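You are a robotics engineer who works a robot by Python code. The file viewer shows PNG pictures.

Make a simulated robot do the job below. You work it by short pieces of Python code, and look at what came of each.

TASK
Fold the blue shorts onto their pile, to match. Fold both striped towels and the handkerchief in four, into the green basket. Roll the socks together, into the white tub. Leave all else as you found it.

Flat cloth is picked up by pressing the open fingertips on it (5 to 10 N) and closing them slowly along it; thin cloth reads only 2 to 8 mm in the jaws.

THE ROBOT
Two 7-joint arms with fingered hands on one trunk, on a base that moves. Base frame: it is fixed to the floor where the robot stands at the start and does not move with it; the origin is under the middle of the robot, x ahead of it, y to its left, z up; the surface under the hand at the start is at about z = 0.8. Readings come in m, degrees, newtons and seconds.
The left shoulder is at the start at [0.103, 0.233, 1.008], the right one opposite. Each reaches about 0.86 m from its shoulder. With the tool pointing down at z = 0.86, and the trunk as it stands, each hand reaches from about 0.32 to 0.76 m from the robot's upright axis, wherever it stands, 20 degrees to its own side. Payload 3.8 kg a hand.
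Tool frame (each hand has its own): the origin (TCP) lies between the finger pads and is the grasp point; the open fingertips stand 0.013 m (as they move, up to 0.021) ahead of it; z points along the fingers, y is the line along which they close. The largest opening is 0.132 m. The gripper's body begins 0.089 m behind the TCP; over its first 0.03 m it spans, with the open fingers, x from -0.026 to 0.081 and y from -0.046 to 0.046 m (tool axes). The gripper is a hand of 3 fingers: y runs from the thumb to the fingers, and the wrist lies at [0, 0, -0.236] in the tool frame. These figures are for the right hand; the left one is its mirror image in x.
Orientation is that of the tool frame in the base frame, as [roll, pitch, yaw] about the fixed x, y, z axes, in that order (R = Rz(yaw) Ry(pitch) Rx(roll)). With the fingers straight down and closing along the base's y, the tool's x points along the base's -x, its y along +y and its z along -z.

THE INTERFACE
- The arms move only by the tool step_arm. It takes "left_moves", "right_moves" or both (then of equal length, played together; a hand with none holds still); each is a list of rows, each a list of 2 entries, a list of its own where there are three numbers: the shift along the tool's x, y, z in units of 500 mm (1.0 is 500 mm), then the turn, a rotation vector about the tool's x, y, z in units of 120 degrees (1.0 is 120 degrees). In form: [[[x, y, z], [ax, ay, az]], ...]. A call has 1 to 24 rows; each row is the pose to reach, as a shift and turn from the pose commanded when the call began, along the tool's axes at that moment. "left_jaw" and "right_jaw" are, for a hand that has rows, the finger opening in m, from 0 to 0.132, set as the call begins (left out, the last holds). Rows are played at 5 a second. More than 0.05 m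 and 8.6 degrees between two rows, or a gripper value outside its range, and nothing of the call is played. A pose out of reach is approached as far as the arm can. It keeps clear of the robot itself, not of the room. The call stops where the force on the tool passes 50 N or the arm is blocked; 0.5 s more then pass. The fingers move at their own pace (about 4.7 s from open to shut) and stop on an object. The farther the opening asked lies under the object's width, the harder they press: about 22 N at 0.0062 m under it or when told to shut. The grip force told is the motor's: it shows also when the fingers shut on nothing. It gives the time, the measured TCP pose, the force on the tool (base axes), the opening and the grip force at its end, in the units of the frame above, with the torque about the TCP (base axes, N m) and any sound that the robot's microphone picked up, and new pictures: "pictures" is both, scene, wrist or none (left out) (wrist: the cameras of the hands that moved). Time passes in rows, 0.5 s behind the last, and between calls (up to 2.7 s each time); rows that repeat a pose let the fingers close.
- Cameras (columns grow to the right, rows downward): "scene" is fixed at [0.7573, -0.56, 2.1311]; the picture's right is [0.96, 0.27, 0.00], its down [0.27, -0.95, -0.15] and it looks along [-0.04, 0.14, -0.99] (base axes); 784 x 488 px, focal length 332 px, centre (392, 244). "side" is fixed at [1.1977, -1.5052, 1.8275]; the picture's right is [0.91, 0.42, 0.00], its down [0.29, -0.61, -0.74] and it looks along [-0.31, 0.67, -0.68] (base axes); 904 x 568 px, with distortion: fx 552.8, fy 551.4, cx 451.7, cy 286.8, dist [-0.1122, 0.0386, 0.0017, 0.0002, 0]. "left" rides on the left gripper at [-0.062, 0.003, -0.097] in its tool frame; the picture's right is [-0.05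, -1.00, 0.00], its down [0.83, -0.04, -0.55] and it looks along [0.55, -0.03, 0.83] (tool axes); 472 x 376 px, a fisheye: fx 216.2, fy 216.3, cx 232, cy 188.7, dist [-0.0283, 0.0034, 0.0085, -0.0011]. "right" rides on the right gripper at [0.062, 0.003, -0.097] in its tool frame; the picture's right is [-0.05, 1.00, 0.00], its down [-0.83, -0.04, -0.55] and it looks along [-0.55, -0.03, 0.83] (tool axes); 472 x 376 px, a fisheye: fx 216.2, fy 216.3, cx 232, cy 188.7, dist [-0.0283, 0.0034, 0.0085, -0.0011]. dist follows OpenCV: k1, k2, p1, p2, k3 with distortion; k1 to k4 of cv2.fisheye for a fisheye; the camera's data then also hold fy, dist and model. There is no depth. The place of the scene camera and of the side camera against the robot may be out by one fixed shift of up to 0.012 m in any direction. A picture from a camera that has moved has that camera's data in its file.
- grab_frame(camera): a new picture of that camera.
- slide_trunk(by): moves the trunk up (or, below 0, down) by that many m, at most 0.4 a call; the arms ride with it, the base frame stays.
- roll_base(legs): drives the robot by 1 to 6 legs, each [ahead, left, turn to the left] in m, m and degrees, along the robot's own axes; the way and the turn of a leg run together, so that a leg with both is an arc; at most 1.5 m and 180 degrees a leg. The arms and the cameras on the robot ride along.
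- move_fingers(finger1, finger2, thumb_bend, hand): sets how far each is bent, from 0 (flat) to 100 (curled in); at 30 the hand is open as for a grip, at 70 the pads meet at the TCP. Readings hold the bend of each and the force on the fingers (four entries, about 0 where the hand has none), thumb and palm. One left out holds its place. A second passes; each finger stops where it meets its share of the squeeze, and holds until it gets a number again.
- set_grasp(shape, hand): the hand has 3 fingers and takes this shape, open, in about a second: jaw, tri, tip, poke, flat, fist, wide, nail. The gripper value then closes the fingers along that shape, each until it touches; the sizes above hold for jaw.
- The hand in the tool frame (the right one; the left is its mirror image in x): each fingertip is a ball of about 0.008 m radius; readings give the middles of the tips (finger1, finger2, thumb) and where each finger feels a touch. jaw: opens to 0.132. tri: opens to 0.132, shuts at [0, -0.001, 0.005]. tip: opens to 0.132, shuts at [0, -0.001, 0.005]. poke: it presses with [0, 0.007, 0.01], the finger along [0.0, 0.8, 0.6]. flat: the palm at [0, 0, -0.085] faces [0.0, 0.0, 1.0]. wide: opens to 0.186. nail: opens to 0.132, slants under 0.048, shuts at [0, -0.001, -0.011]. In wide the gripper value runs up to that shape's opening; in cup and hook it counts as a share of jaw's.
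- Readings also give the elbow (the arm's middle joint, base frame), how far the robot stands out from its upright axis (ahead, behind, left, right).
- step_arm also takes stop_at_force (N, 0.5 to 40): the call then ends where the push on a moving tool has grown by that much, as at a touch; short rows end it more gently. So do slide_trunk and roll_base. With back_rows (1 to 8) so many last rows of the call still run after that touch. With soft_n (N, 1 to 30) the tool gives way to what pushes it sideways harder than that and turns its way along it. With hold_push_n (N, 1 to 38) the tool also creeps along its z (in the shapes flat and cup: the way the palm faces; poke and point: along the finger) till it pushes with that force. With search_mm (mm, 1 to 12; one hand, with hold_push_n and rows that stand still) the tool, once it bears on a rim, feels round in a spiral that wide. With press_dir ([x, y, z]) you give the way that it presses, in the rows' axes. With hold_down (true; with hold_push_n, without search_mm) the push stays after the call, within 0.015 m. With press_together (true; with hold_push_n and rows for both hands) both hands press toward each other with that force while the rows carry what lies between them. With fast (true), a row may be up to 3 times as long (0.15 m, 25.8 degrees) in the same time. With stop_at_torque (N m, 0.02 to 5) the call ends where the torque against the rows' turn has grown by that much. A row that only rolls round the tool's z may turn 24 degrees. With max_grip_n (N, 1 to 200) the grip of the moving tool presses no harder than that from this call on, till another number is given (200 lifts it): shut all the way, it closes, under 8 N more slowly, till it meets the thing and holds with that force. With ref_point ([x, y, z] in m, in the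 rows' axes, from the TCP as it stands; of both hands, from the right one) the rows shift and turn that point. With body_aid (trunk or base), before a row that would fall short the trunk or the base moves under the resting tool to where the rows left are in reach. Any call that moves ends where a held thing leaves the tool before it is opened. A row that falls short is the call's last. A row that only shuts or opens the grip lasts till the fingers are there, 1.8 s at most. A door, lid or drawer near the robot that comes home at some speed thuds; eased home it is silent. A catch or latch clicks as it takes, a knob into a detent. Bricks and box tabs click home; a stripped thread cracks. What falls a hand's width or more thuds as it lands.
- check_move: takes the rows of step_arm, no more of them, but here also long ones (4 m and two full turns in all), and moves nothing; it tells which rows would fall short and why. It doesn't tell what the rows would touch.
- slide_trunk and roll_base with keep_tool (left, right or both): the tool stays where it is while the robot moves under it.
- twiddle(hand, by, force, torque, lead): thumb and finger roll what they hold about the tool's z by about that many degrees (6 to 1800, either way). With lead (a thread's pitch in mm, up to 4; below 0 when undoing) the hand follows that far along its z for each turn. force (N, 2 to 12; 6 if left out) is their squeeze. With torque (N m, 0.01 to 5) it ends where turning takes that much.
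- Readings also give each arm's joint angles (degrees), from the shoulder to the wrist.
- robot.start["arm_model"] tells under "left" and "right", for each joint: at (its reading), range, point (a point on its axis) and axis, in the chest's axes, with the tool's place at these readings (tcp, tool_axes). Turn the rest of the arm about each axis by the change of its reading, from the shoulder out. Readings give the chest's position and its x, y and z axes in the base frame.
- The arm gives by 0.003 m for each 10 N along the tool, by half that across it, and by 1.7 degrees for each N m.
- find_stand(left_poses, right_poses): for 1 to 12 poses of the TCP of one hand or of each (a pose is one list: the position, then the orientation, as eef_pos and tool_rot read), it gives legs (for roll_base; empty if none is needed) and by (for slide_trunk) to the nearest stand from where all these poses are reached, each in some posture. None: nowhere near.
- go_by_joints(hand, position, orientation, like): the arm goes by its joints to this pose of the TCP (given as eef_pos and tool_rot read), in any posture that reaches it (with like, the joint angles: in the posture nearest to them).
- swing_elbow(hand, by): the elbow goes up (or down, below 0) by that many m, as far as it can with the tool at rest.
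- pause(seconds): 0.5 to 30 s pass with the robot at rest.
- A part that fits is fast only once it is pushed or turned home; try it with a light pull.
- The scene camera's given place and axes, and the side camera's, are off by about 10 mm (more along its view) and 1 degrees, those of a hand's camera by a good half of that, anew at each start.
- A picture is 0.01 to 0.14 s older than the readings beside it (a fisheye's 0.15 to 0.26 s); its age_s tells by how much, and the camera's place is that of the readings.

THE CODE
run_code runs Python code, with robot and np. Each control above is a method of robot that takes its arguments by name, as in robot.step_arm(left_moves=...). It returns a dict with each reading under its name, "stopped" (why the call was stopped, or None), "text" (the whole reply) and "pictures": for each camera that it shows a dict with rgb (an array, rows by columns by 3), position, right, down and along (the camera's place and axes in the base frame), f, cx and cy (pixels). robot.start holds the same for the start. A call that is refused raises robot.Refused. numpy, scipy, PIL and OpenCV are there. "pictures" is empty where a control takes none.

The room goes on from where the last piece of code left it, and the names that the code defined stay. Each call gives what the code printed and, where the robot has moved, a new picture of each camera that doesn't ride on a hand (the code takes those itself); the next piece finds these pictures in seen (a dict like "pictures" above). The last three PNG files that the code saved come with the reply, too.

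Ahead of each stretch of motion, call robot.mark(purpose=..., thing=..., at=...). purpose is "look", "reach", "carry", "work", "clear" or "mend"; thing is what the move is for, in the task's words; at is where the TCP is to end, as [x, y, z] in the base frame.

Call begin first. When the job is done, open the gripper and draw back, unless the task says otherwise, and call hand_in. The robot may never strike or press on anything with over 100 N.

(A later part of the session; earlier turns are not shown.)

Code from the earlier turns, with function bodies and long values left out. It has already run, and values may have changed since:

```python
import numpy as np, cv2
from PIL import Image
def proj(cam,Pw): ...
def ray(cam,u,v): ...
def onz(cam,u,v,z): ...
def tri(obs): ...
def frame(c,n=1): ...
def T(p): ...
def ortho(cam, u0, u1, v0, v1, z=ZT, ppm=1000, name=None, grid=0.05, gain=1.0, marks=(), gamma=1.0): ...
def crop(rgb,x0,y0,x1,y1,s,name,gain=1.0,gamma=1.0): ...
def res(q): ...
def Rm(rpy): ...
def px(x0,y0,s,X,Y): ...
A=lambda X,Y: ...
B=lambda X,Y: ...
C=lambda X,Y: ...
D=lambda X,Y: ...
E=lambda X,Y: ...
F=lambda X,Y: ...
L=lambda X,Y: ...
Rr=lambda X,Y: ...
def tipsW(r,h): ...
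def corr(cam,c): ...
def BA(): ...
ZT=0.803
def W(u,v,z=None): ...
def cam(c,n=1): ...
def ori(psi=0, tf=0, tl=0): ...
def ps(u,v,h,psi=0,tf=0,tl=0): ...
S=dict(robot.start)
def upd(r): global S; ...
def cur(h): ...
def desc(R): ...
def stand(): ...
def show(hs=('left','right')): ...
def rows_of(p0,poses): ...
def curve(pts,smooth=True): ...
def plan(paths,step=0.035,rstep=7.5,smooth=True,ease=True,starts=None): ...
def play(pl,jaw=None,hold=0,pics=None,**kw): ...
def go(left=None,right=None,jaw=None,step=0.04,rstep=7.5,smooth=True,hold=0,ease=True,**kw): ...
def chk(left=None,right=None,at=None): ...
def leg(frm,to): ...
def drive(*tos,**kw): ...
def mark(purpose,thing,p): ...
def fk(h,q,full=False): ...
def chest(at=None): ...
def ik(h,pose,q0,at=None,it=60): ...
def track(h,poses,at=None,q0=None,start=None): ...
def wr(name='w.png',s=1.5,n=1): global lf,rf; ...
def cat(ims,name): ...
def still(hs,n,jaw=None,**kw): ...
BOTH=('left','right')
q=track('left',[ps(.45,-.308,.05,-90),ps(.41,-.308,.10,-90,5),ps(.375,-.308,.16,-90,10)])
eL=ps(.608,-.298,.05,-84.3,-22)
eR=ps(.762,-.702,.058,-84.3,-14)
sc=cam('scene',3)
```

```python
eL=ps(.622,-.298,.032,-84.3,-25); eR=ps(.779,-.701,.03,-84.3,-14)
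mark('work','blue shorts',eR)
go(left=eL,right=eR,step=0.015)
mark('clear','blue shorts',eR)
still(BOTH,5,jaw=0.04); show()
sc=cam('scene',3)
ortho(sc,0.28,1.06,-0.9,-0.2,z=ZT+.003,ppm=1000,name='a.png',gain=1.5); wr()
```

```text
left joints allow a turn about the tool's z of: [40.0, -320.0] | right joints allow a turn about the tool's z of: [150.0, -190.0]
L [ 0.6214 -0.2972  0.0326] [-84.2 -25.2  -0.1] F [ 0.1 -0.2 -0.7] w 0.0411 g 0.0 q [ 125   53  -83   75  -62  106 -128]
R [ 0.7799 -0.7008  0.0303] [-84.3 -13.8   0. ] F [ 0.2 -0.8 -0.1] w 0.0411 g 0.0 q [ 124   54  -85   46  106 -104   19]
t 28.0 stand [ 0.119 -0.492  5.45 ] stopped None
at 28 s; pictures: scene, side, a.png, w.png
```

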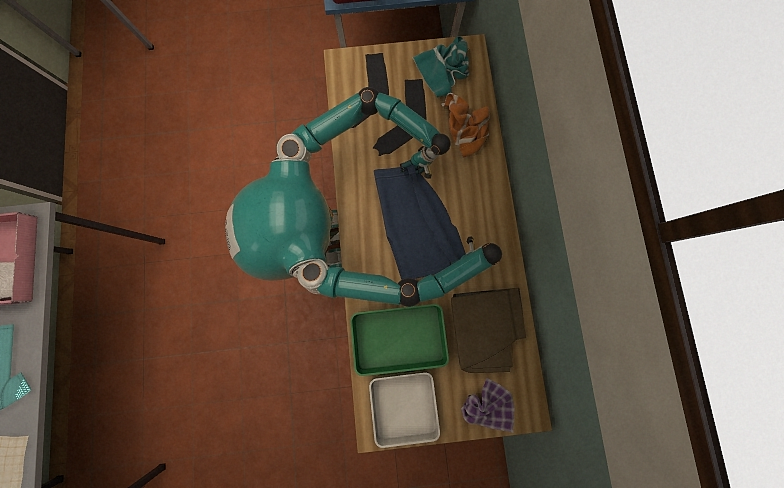

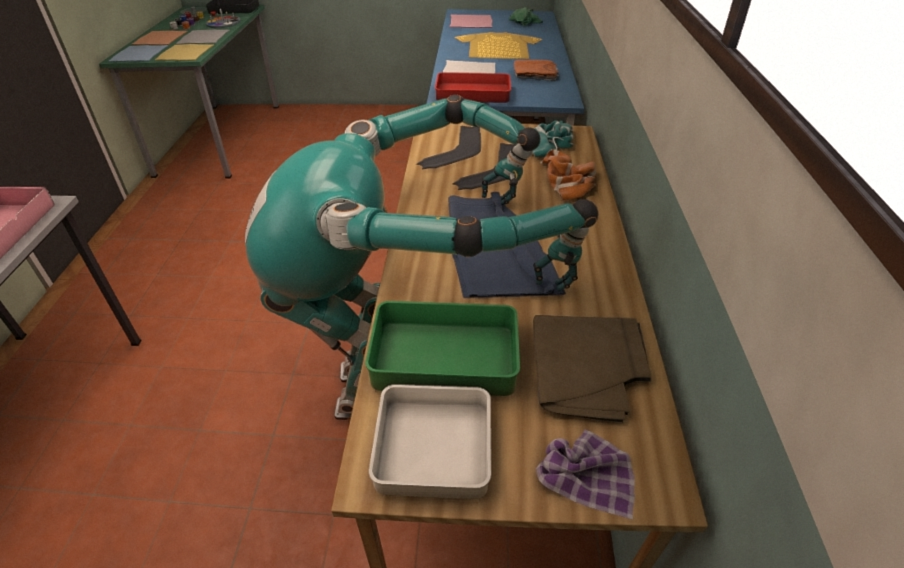

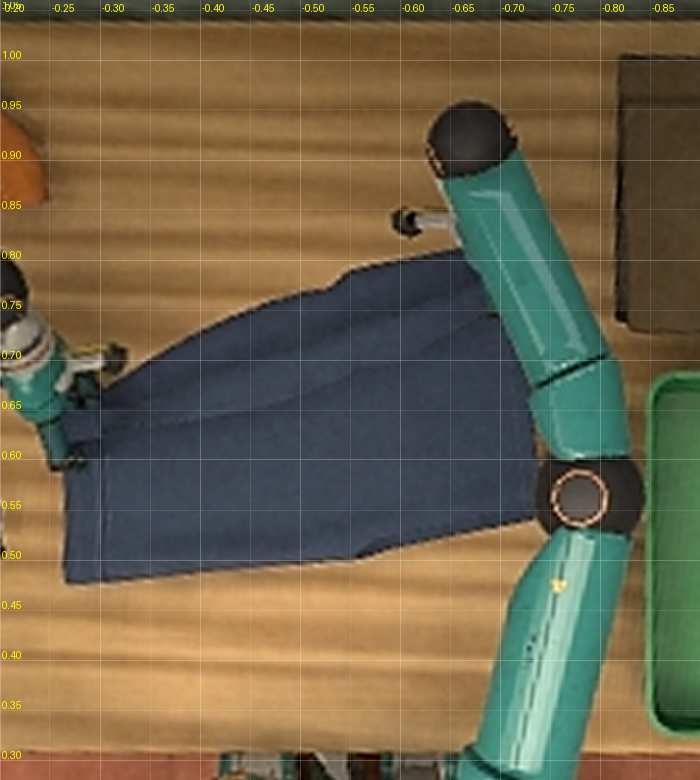

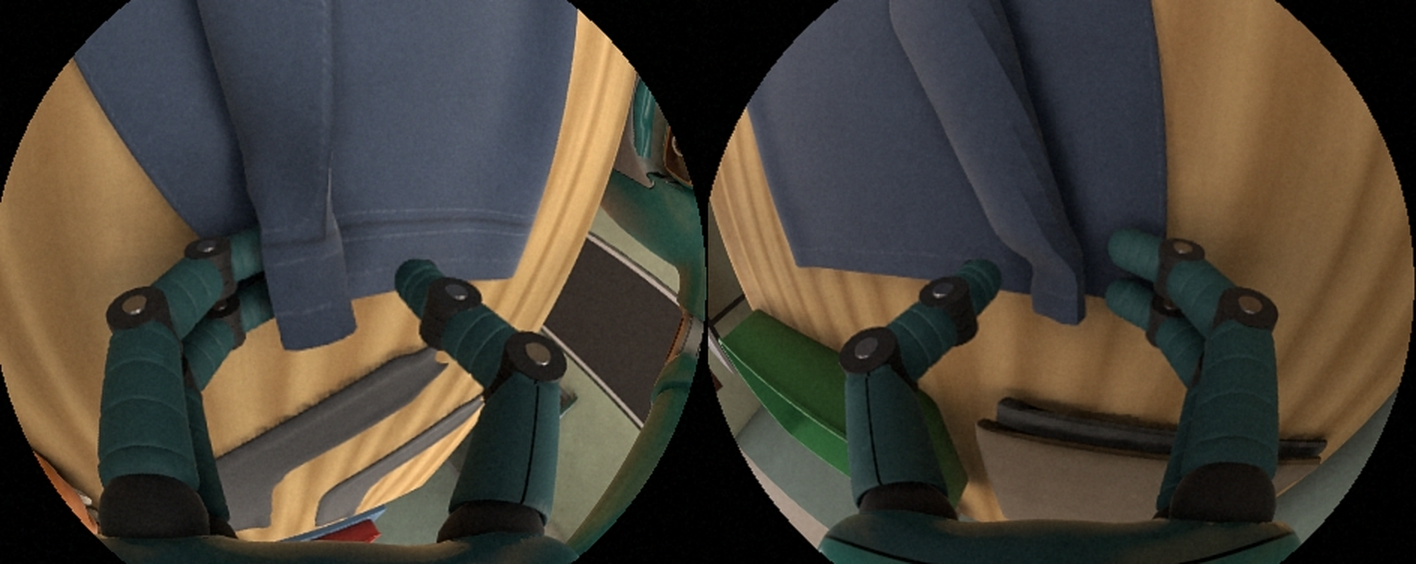

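```python
sd=cam('side',6); lf=cam('left',3); rf=cam('right',3)
a=crop(sd['rgb'],500,245,590,305,8,'x.png',gain=2.2); b=crop(sd['rgb'],460,180,530,225,8,'x.png',gain=2.2)
cat([a,b],'a.png')
a=crop(lf['rgb'],110,60,310,260,3.5,'x.png',gain=1.9); b=crop(rf['rgb'],130,60,330,260,3.5,'x.png',gain=1.9); cat([a,b],'b.png')
import os; os.remove('x.png')
```

```text
at 28 s; pictures: a.png, b.png
```

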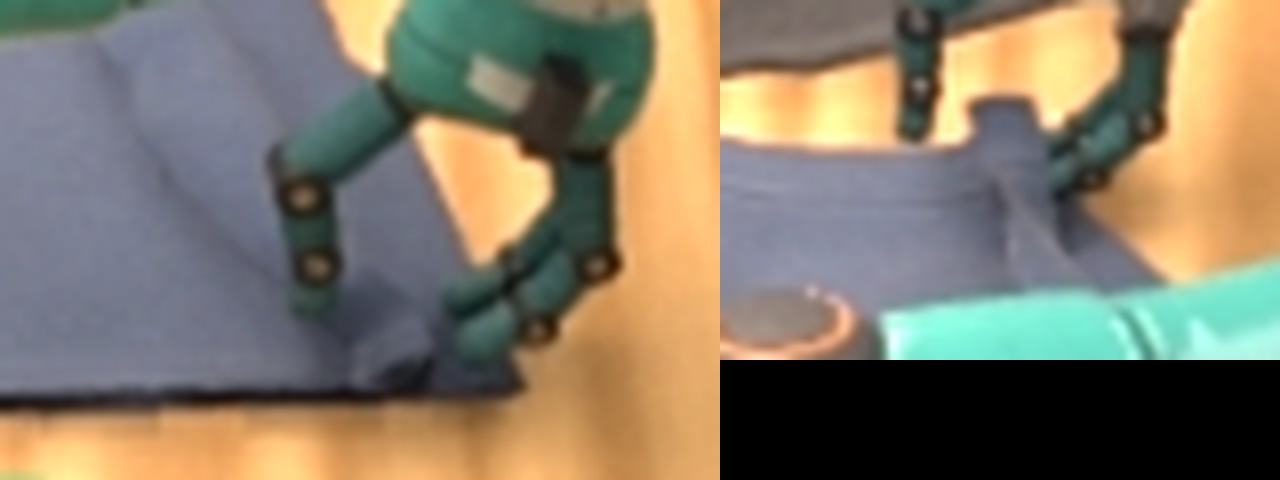

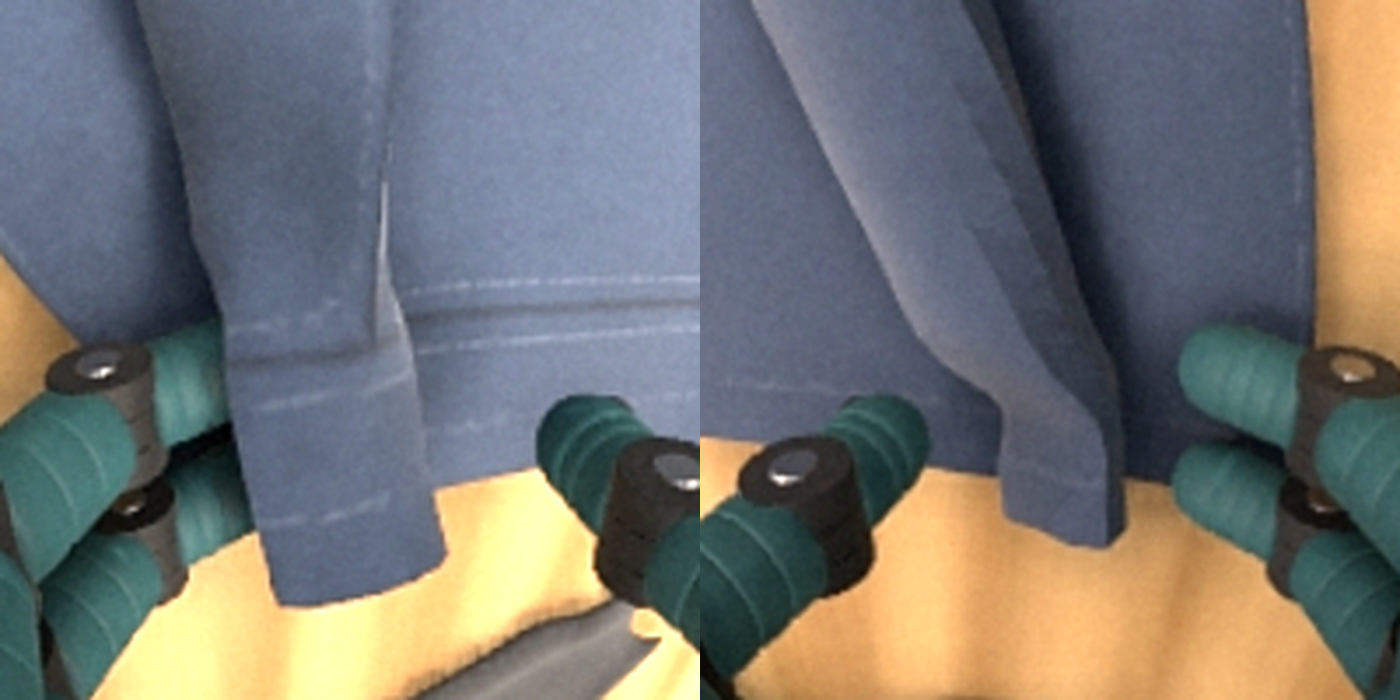

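```python
def TT(p): return (T(p)-[0,0,ZT])
def tr2(*obs):
    p,e=tri([(c,*uv) for c,uv in obs]); print(TT(p).round(4),e); return TT(p)
tr2((rf,px(130,60,3.5,303,510)),(sd,px(500,245,8,352,372)))
tr2((rf,px(130,60,3.5,408,547)),(sd,px(500,245,8,415,345)))
tr2((lf,px(110,60,3.5,447,552)),(sd,px(460,180,8,248,103)))
tr2((lf,px(110,60,3.5,278,603)),(sd,px(460,180,8,312,97)))
for h in BOTH:
    print(np.array([TT(p) for p in tipsW(S,h)]).round(4))
    print([((proj(sd,p)+.5-([500,245] if h=='right' else [460,180]))*8).round() for p in tipsW(S,h)])
```

```text
[ 0.7639 -0.7252  0.0179] [array([-7.2, -2.6]), array([1.9, 0.6])]
[ 0.7857 -0.7204  0.0279] [array([-9.5, -3.4]), array([2.3, 0.3])]
[ 0.6149 -0.2784  0.0398] [array([1.3, 1.9]), array([0.1, 0.4])]
[ 0.6424 -0.2703  0.0375] [array([3.2, 3.2]), array([0.4, 0.7])]
[[ 0.6465 -0.306   0.0155]
 [ 0.6438 -0.2826  0.0169]
 [ 0.5934 -0.2998  0.0409]]
[array([324., 196.]), array([316., 161.]), array([197., 131.])]
[[ 0.8056 -0.6858  0.0188]
 [ 0.8071 -0.71    0.0189]
 [ 0.7503 -0.7038  0.0336]]
[array([480., 301.]), array([491., 348.]), array([328., 298.])]
at 28 s; pictures: none, as the robot has not moved
```

```python
eR=ps(.862,-.695,.05,-84.3,12)
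mark('work','blue shorts',eR)
go(left=[ps(.627,-.298,.03,-84.3,-15),ps(.65,-.296,.028,-84.3,-10),ps(.675,-.294,.028,-84.3,-6),ps(.70,-.291,.028,-84.3,-2),ps(.71,-.291,.05,-84.3,0)],
   right=[ps(.780,-.701,.0235,-84.3,0),ps(.803,-.70,.025,-84.3,4),ps(.83,-.698,.031,-84.3,8),ps(.855,-.695,.031,-84.3,11),eR],step=0.012,rstep=5); show()
sc=cam('scene',3)
ortho(sc,0.28,1.06,-0.9,-0.2,z=ZT+.006,ppm=1000,name='a.png',gain=1.7); wr()
```

```text
left joints allow a turn about the tool's z of: [40.0, -310.0] | right joints allow a turn about the tool's z of: [140.0, -190.0]
L [ 0.7108 -0.2919  0.0496] [-84.4   0.   -0.3] F [ 0.1 -0.  -0.4] w 0.0411 g 0.1 q [ 128   56  -82   78  -78   91 -129]
R [ 0.8623 -0.6956  0.0495] [-84.6  11.9  -0.4] F [ 0.  -0.4  0.1] w 0.0405 g 0.1 q [125  59 -84  56  94 -83  26]
t 31.2 stand [ 0.119 -0.492  5.45 ] stopped None
at 31 s; pictures: scene, side, a.png, w.png
```

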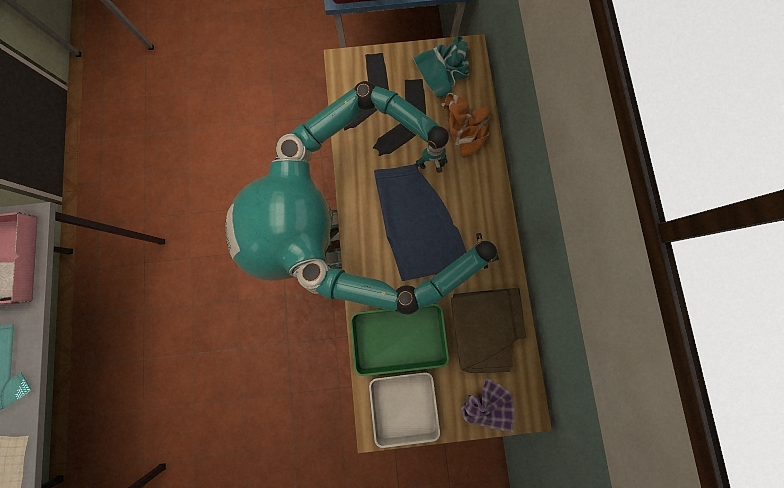

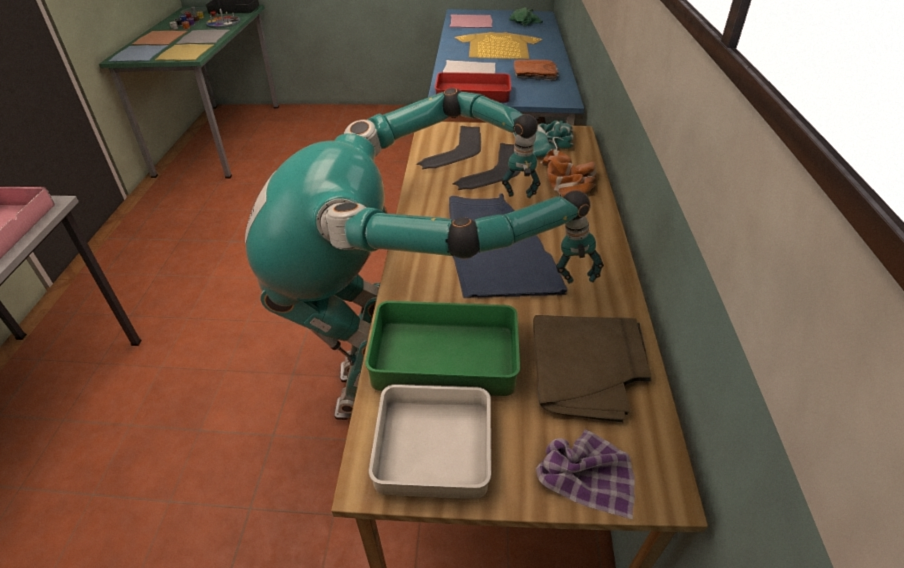

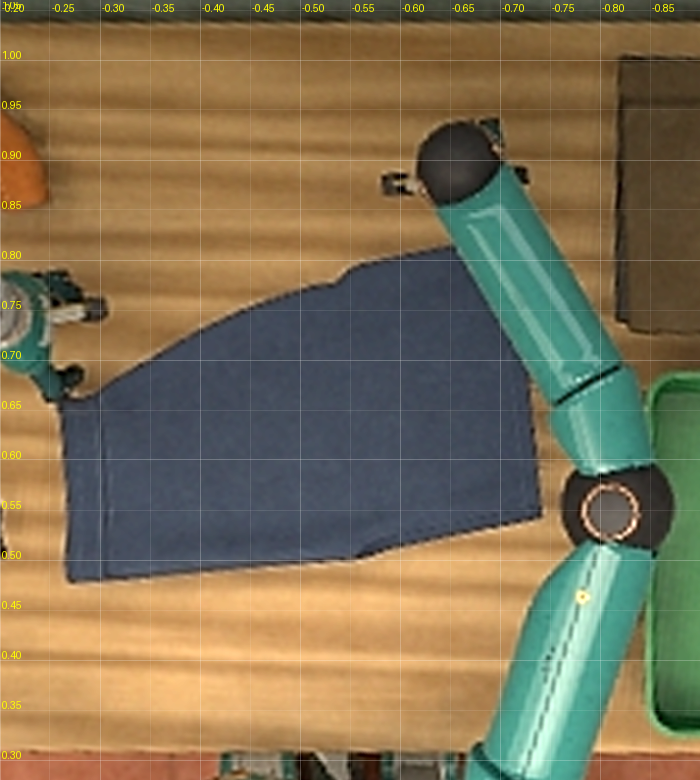

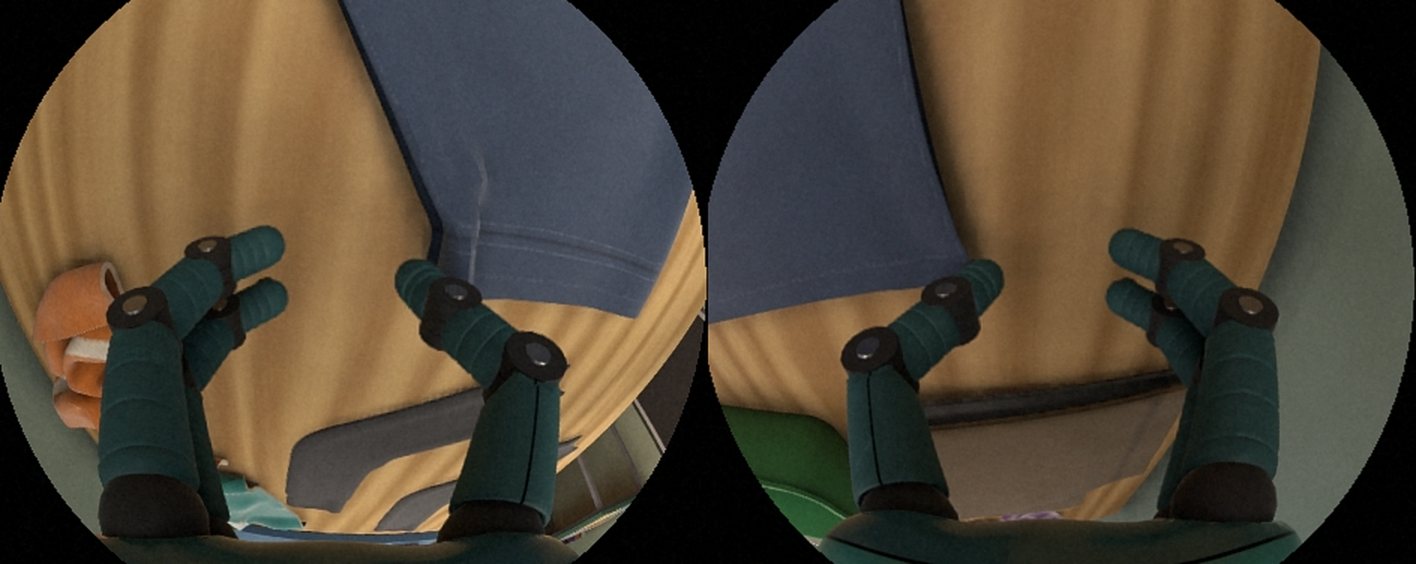

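```python
sc=cam('scene',6); sd=cam('side',6)
a=lambda X,Y:(sc,px(440,278,10,X,Y)); b=lambda X,Y:(sd,px(520,305,9,X,Y))
print('pile: waist-spine, waist-side, fold-spine, fold-side, hem top, hem low')
tr2(a(790,100),b(1047,122)); tr2(a(858,595),b(1175,655)); tr2(a(118,205),b(128,100)); tr2(a(215,908),b(183,890)); tr2(a(725,885),b(972,960)); tr2(a(698,935),b(928,1040))
ims=[]
for h in(0.075,0.09):
    A1=np.array(ortho(sc,0.28,0.74,-1.4,-0.78,z=ZT+h,ppm=1100,gain=1.5)).astype(float);A2=np.array(ortho(sd,0.28,0.74,-1.4,-0.78,z=ZT+h,ppm=1100,gain=1.2)).astype(float)
    ims.append(Image.fromarray(((A1+A2)/2).astype(np.uint8)))
cat(ims,'a.png')
cat([ortho(sc,0.68,1.05,-1.17,-0.77,z=ZT+.03,ppm=1700,gain=2),ortho(sd,0.68,1.05,-1.17,-0.77,z=ZT+.03,ppm=1700,gain=1.7)],'b.png')
```

```text
pile: waist-spine, waist-side, fold-spine, fold-side, hem top, hem low
[ 0.9936 -0.8191  0.0234] [array([-0.6,  0. ]), array([ 0.9, -0.2])]
[ 0.9912 -1.0094  0.0189] [array([-0.3, -0. ]), array([ 0.5, -0.1])]
[ 0.7257 -0.8309  0.0304] [array([-0.2,  0. ]), array([ 0.3, -0. ])]
[ 0.7269 -1.0965  0.0224] [array([-0.5,  0. ]), array([ 0.9, -0.1])]
[ 0.9208 -1.1091  0.0218] [array([-0.6,  0. ]), array([ 1. , -0.1])]
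[ 0.9091 -1.1277  0.0144] [array([-0.8,  0. ]), array([ 1.3, -0.2])]
at 31 s; pictures: a.png, b.png
```

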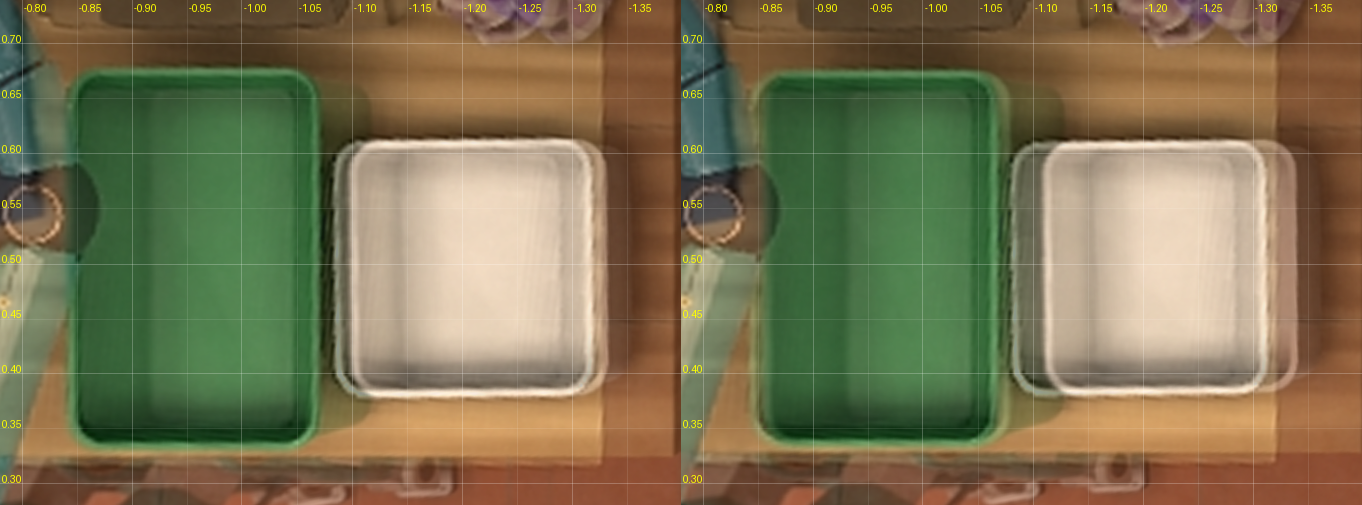

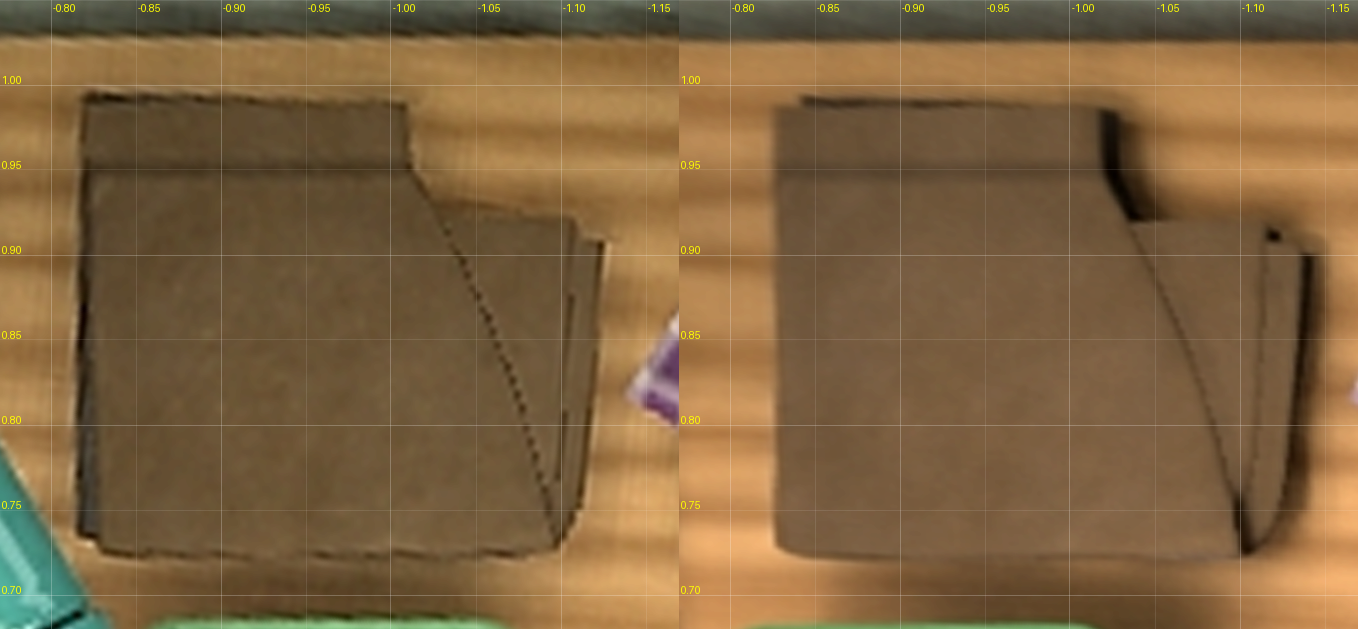

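```python
th=np.radians(5.7); nn=np.array([np.cos(th),np.sin(th)]); ss=np.array([np.sin(th),-np.cos(th)])
o=np.array([0.478,-0.271])+0.274*ss
gL=o+0.042*nn; gR=o+0.243*nn; print(gL,gR)
def pair(cu,cv,h,ang,tf=0,d=0.201,psi0=0):
    a=np.radians(ang); e=np.array([np.cos(a),np.sin(a)])*d/2
    return ps(cu-e[0],cv-e[1],h,ang+psi0,tf),ps(cu+e[0],cv+e[1],h,ang+psi0,tf)
c=(gL+gR)/2
path=[pair(*c,.06,5.7),pair(*c,.02,5.7),pair(*c,.14,5.7,5),pair(c[0]+.03,c[1]+.01,.27,-20,20),pair(c[0]+.1,c[1]+.02,.33,-55,35),pair(.82,-.5,.34,-84.5,50)]
Lp=[p[0] for p in path];Rp=[p[1] for p in path]
ql=track('left',Lp);qr=track('right',Rp)
chk(left=Lp,right=Rp)
at=(0.12,-0.965,0)
path=[pair(.82,-.965,.34,-90,50),pair(.975,-.965,.29,-90,58),pair(.9,-.965,.2,-90,45),pair(.755,-.965,.06,-90,20)]
track('left',[p[0] for p in path],at,ql);track('right',[p[1] for p in path],at,qr)
```

```text
[ 0.54700595 -0.5394738 ] [ 0.74701211 -0.51951053]
l [ 0.547 -0.539  0.06 ] [ 5.7 -0.   0. ] [143  32 -86  95 -68  82   2] OK
l [ 0.547 -0.539  0.02 ] [ 5.7 -0.   0. ] [140  31 -89  97 -72  78   3] OK
l [ 0.547 -0.539  0.14 ] [ 5.7  5.  -0. ] [151  34 -83  93 -65  88   2] OK
l [ 0.583 -0.485  0.27 ] [-20.  20.  -0.] [159  43 -76  91 -71  98 -31] OK
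l [ 0.689 -0.427  0.33 ] [-55.  35.  -0.] [158  48 -77  82 -87  95 -81] OK
l [ 0.81 -0.4   0.34] [-84.5  50.   -0. ] [ 153   46  -81   72 -102   79 -119] OK
r [ 0.747 -0.52   0.06 ] [ 5.7 -0.   0. ] [129  46 -80  68 101 -94 -39] OK
r [ 0.747 -0.52   0.02 ] [ 5.7 -0.   0. ] [126  46 -81  70  99 -90 -38] OK
r [ 0.747 -0.52   0.14 ] [ 5.7  5.  -0. ] [137  48 -78  68 101 -99 -39] OK
r [ 0.771 -0.554  0.27 ] [-20.  20.  -0.] [ 148   52  -78   66   95 -101  -18] OK
r [ 0.805 -0.592  0.33 ] [-55.  35.  -0.] [152  58 -79  70  87 -94  14] OK
r [ 0.83 -0.6   0.34] [-84.5  50.   -0. ] [150  64 -79  82  75 -84  50] OK
every row is in reach
left fingertips at the last pose, as now bent (base frame): [[0.925, -0.075, 1.162], [0.915, -0.054, 1.16], [0.887, -0.083, 1.118]]
right fingertips at the last pose, as now bent (base frame): [[1.006, -0.233, 1.162], [1.016, -0.255, 1.163], [0.978, -0.263, 1.119]]
l [ 0.82  -0.865  0.34 ] [-90.  50.  -0.] [ 153   55  -82   77 -103   80 -124] OK
l [ 0.975 -0.864  0.29 ] [-90.  58.   0.] [ 142   36  -84   38 -109   58 -140] OK
l [ 0.9   -0.864  0.2  ] [-90.  45.  -0.] [ 139   48  -85   66 -106   68 -127] OK
l [ 0.755 -0.864  0.06 ] [-90.  20.   0.] [ 132   56  -85   91  -93   79 -115] OK
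r [ 0.82  -1.066  0.34 ] [-90.  50.  -0.] [150  55 -78  78  75 -82  56] OK
r [ 0.975 -1.066  0.29 ] [-90.  58.   0.] [141  38 -80  40  68 -59  39] OK
r [ 0.9   -1.066  0.2  ] [-90.  45.  -0.] [137  49 -81  67  71 -70  52] OK
r [ 0.755 -1.066  0.06 ] [-90.  20.   0.] [129  57 -81  91  85 -81  65] OK
at 31 s; pictures: scene, side
```

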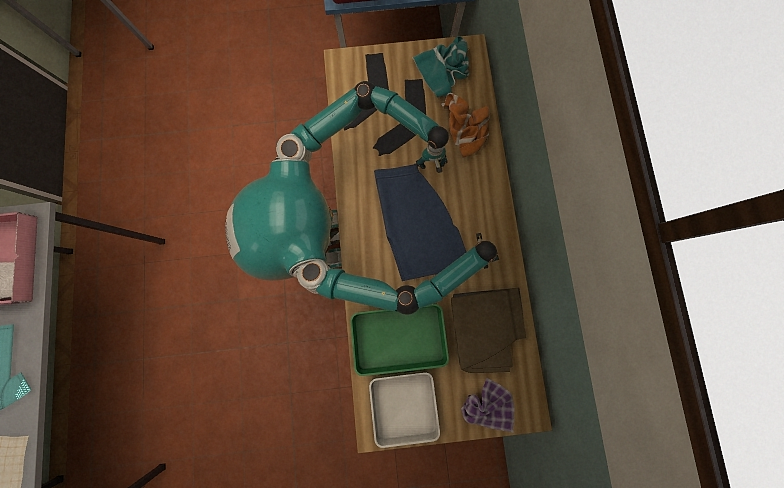

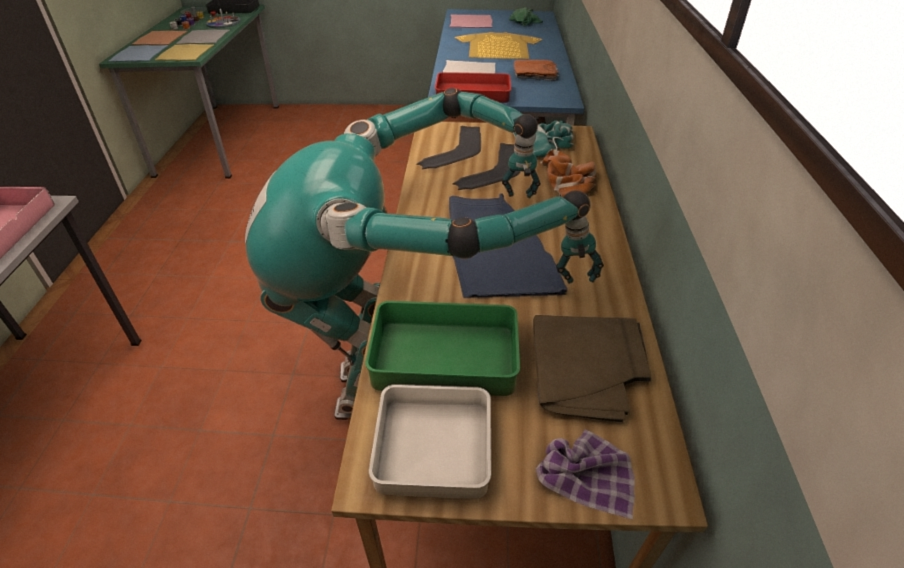

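```python
eL,eR=pair(*c,.05,5.7)
mark('reach','blue shorts',eR)
go(left=[ps(.62,-.42,.08,-40),eL],right=[ps(.81,-.60,.075,-40,5),eR],jaw=0.08); show()
sc=cam('scene',3); wr()
cat([ortho(lf,0.44,0.84,-0.76,-0.24,z=ZT+.008,ppm=1200,gain=1.3),ortho(rf,0.44,0.84,-0.76,-0.24,z=ZT+.008,ppm=1200,gain=1.3)],'a.png')
```

```text
left joints allow a turn about the tool's z of: [170.0, -190.0] | right joints allow a turn about the tool's z of: [210.0, -130.0]
L [ 0.5459 -0.5392  0.0493] [6.  0.1 0.3] F [ 0.2 -0.1 -0.2] w 0.0785 g 0.0 q [144  31 -89  96 -68  80   2]
R [ 0.7458 -0.519   0.0503] [ 5.9 -0.   0.3] F [ 0.  -0.5  0. ] w 0.0785 g 0.0 q [128  46 -79  70 100 -94 -39]
t 34.5 stand [ 0.119 -0.492  5.45 ] stopped None
at 34 s; pictures: scene, side, w.png, a.png
```

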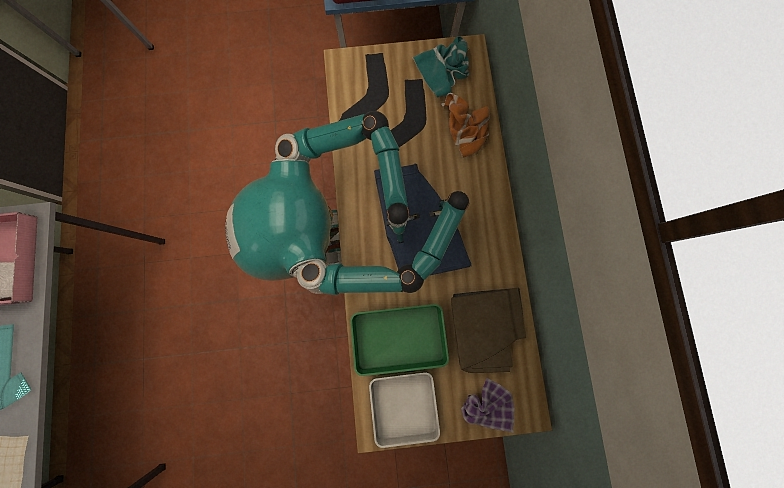

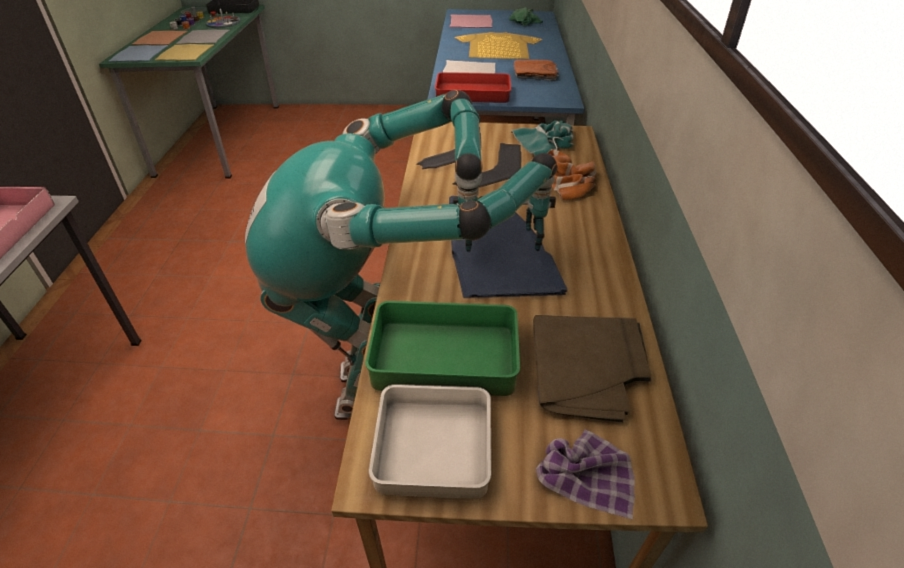

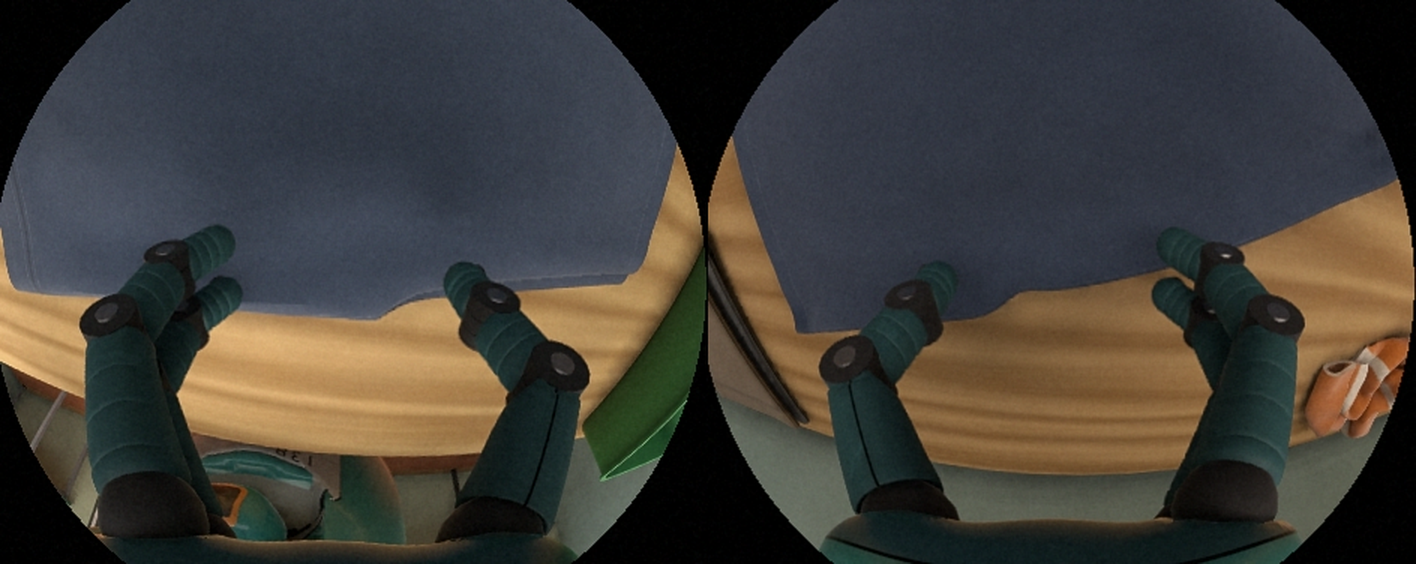

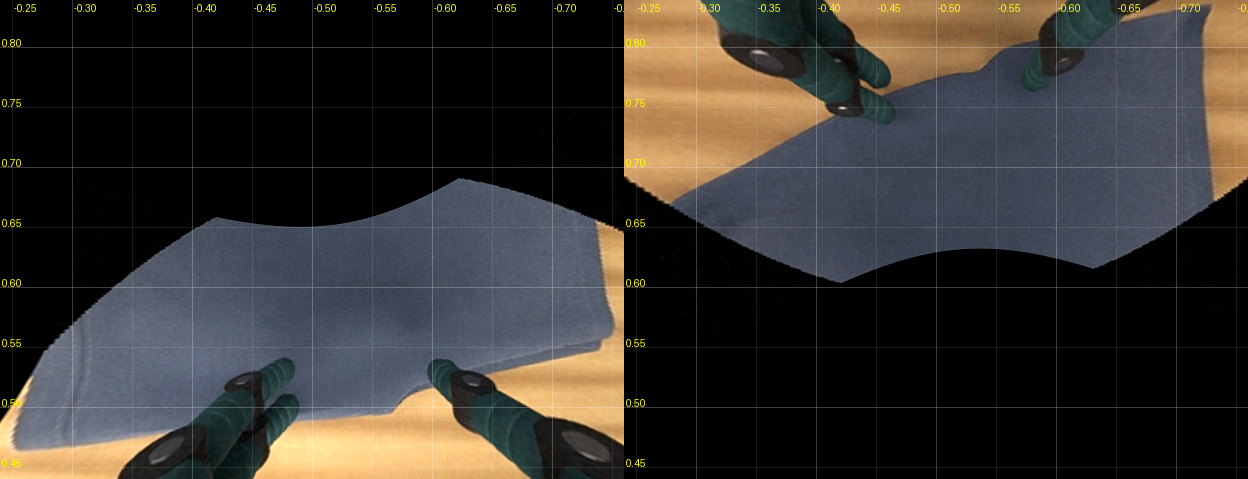

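```python
eL,eR=pair(c[0]-.002,c[1],.028,5.7)
mark('reach','blue shorts',eR)
go(left=eL,right=eR,step=0.02)
still(BOTH,6,hold_push_n=8); show()
still(BOTH,15,jaw=0,hold_push_n=8); show()
print(S['left_fingertips'],S['right_fingertips'])
wr()
sd=cam('side',3); crop(sd['rgb'],420,170,600,310,5,'a.png',gain=1.8)
```

```text
left joints allow a turn about the tool's z of: [170.0, -190.0] | right joints allow a turn about the tool's z of: [210.0, -130.0]
L [ 0.5448 -0.5402  0.014 ] [5.4 0.2 0.1] F [ 0.9 -0.1  9.1] w 0.0785 g 0.1 q [141  30 -90  97 -72  77   3]
R [ 0.7454 -0.5197  0.0175] [5.8 0.1 0.3] F [ 0.1 -2.1  6.7] w 0.0789 g 0.0 q [125  46 -79  71  98 -91 -38]
t 36.8 stand [ 0.119 -0.492  5.45 ] stopped None
L [ 0.5448 -0.5391  0.0142] [ 5.3  0.2 -0.1] F [1.  0.7 7.8] w 0.0133 g 22.1 q [140  31 -90  97 -72  77   3]
R [ 0.744  -0.5185  0.0163] [5.8 0.1 0. ] F [-1.6  0.2  7.7] w 0.0156 g 21.7 q [125  46 -79  71  98 -91 -38]
t 44.5 stand [ 0.119 -0.492  5.45 ] stopped None
[[-0.0119, 0.0262, 0.0036], [0.0121, 0.0279, 0.0029], [0.0006, 0.0067, 0.0003]] [[0.0121, 0.0096, 0.0043], [-0.012, 0.0093, 0.0039], [-0.0006, -0.0135, 0.0012]]
at 45 s; pictures: scene, side, w.png, a.png
```

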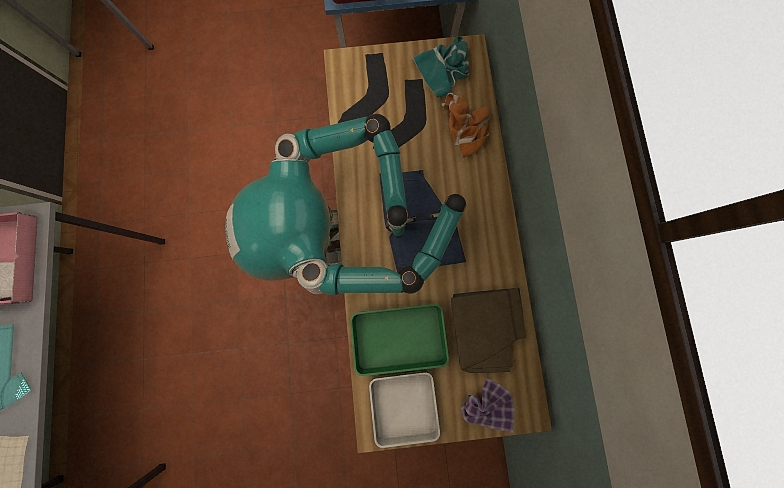

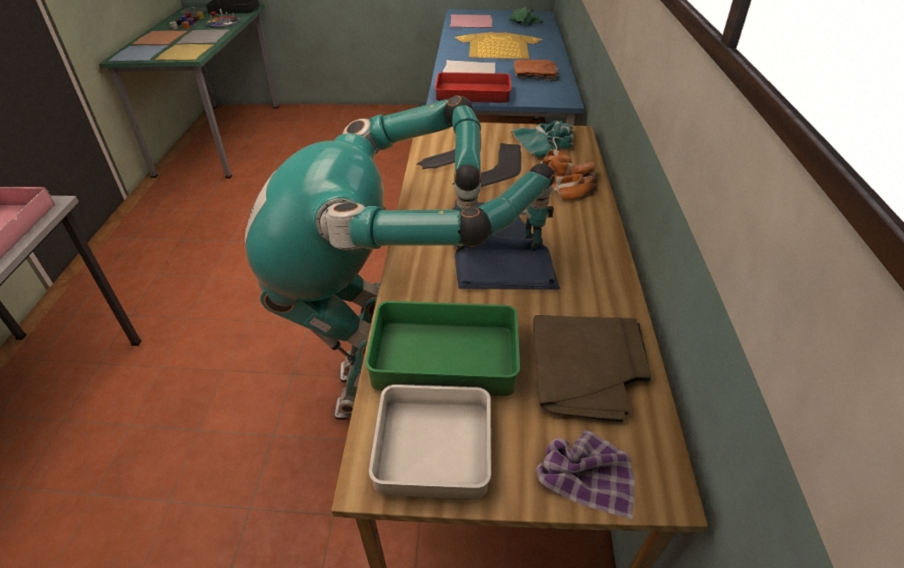

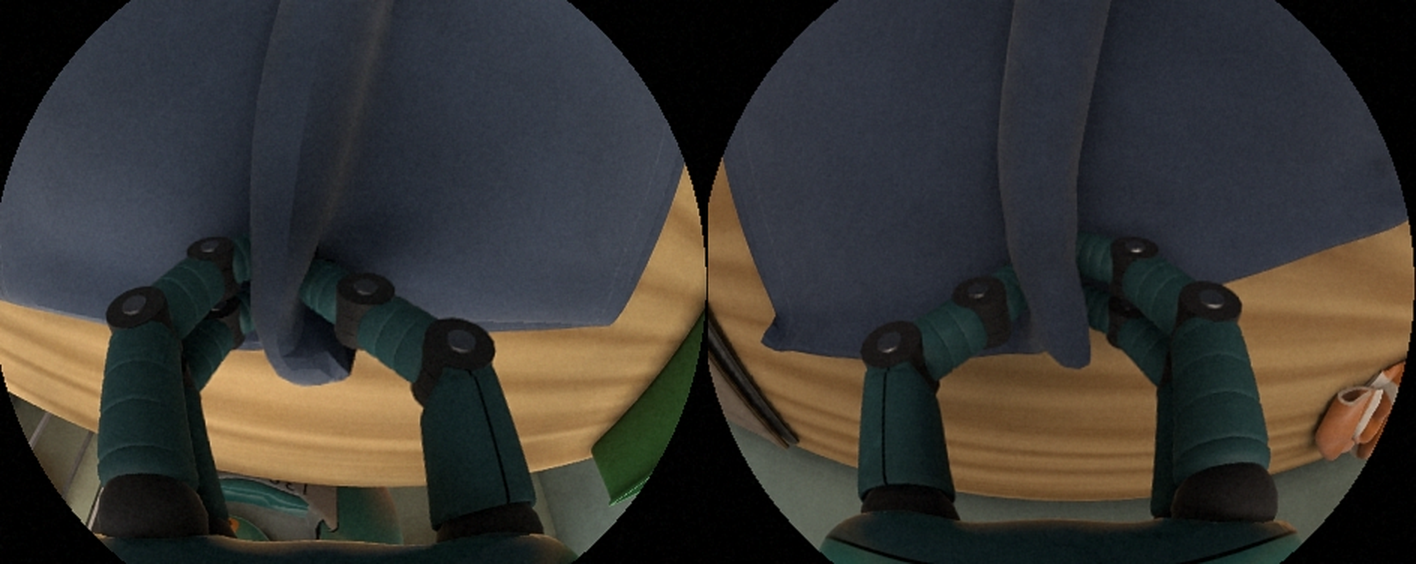

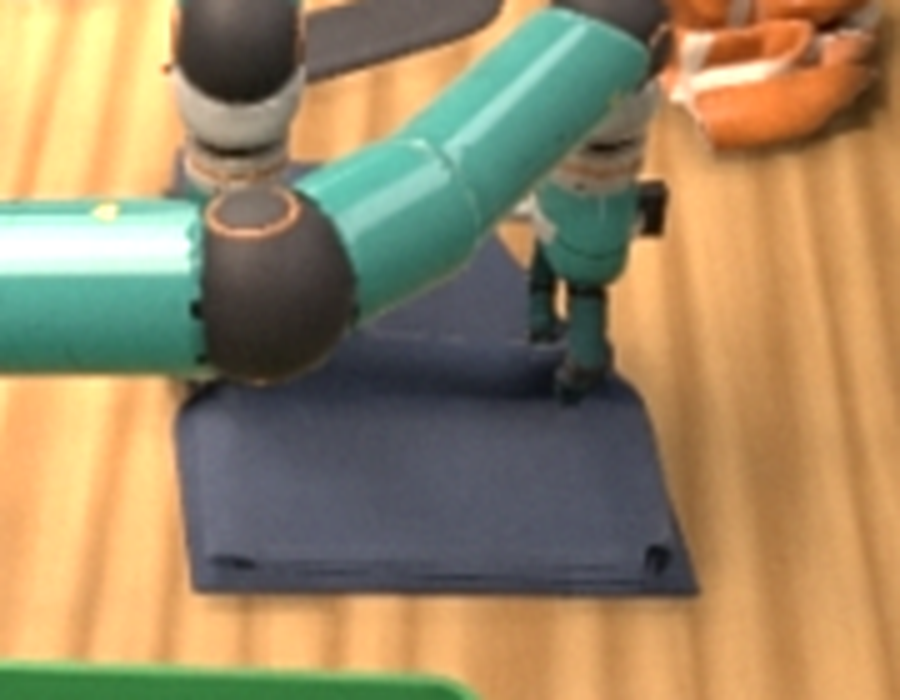

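```python
c=c-[.002,0]
path=[pair(*c,.10,5.7,0),pair(c[0]+.005,c[1],.2,5.7,8),pair(c[0]+.02,c[1]+.005,.27,-5,16)]
mark('carry','blue shorts',path[-1][1])
go(left=[p[0] for p in path],right=[p[1] for p in path],step=0.022); show()
wr(); sd=cam('side',3); crop(sd['rgb'],420,130,600,310,4,'a.png',gain=1.8)
```

```text
left joints allow a turn about the tool's z of: [160.0, -190.0] | right joints allow a turn about the tool's z of: [210.0, -130.0]
L [ 0.5678 -0.5152  0.2657] [-4.8 15.7 -0.2] F [ 2.5 -0.9 -2.1] w 0.0119 g 22.1 q [161  38 -78  86 -66  97 -15]
R [ 0.7657 -0.5342  0.2648] [-4.9 15.7  0. ] F [-2.4  0.7 -0.7] w 0.0133 g 22.4 q [ 147   47  -74   60   95 -105  -34]
t 47.6 stand [ 0.119 -0.492  5.45 ] stopped None
at 49 s; pictures: scene, side, w.png, a.png
```

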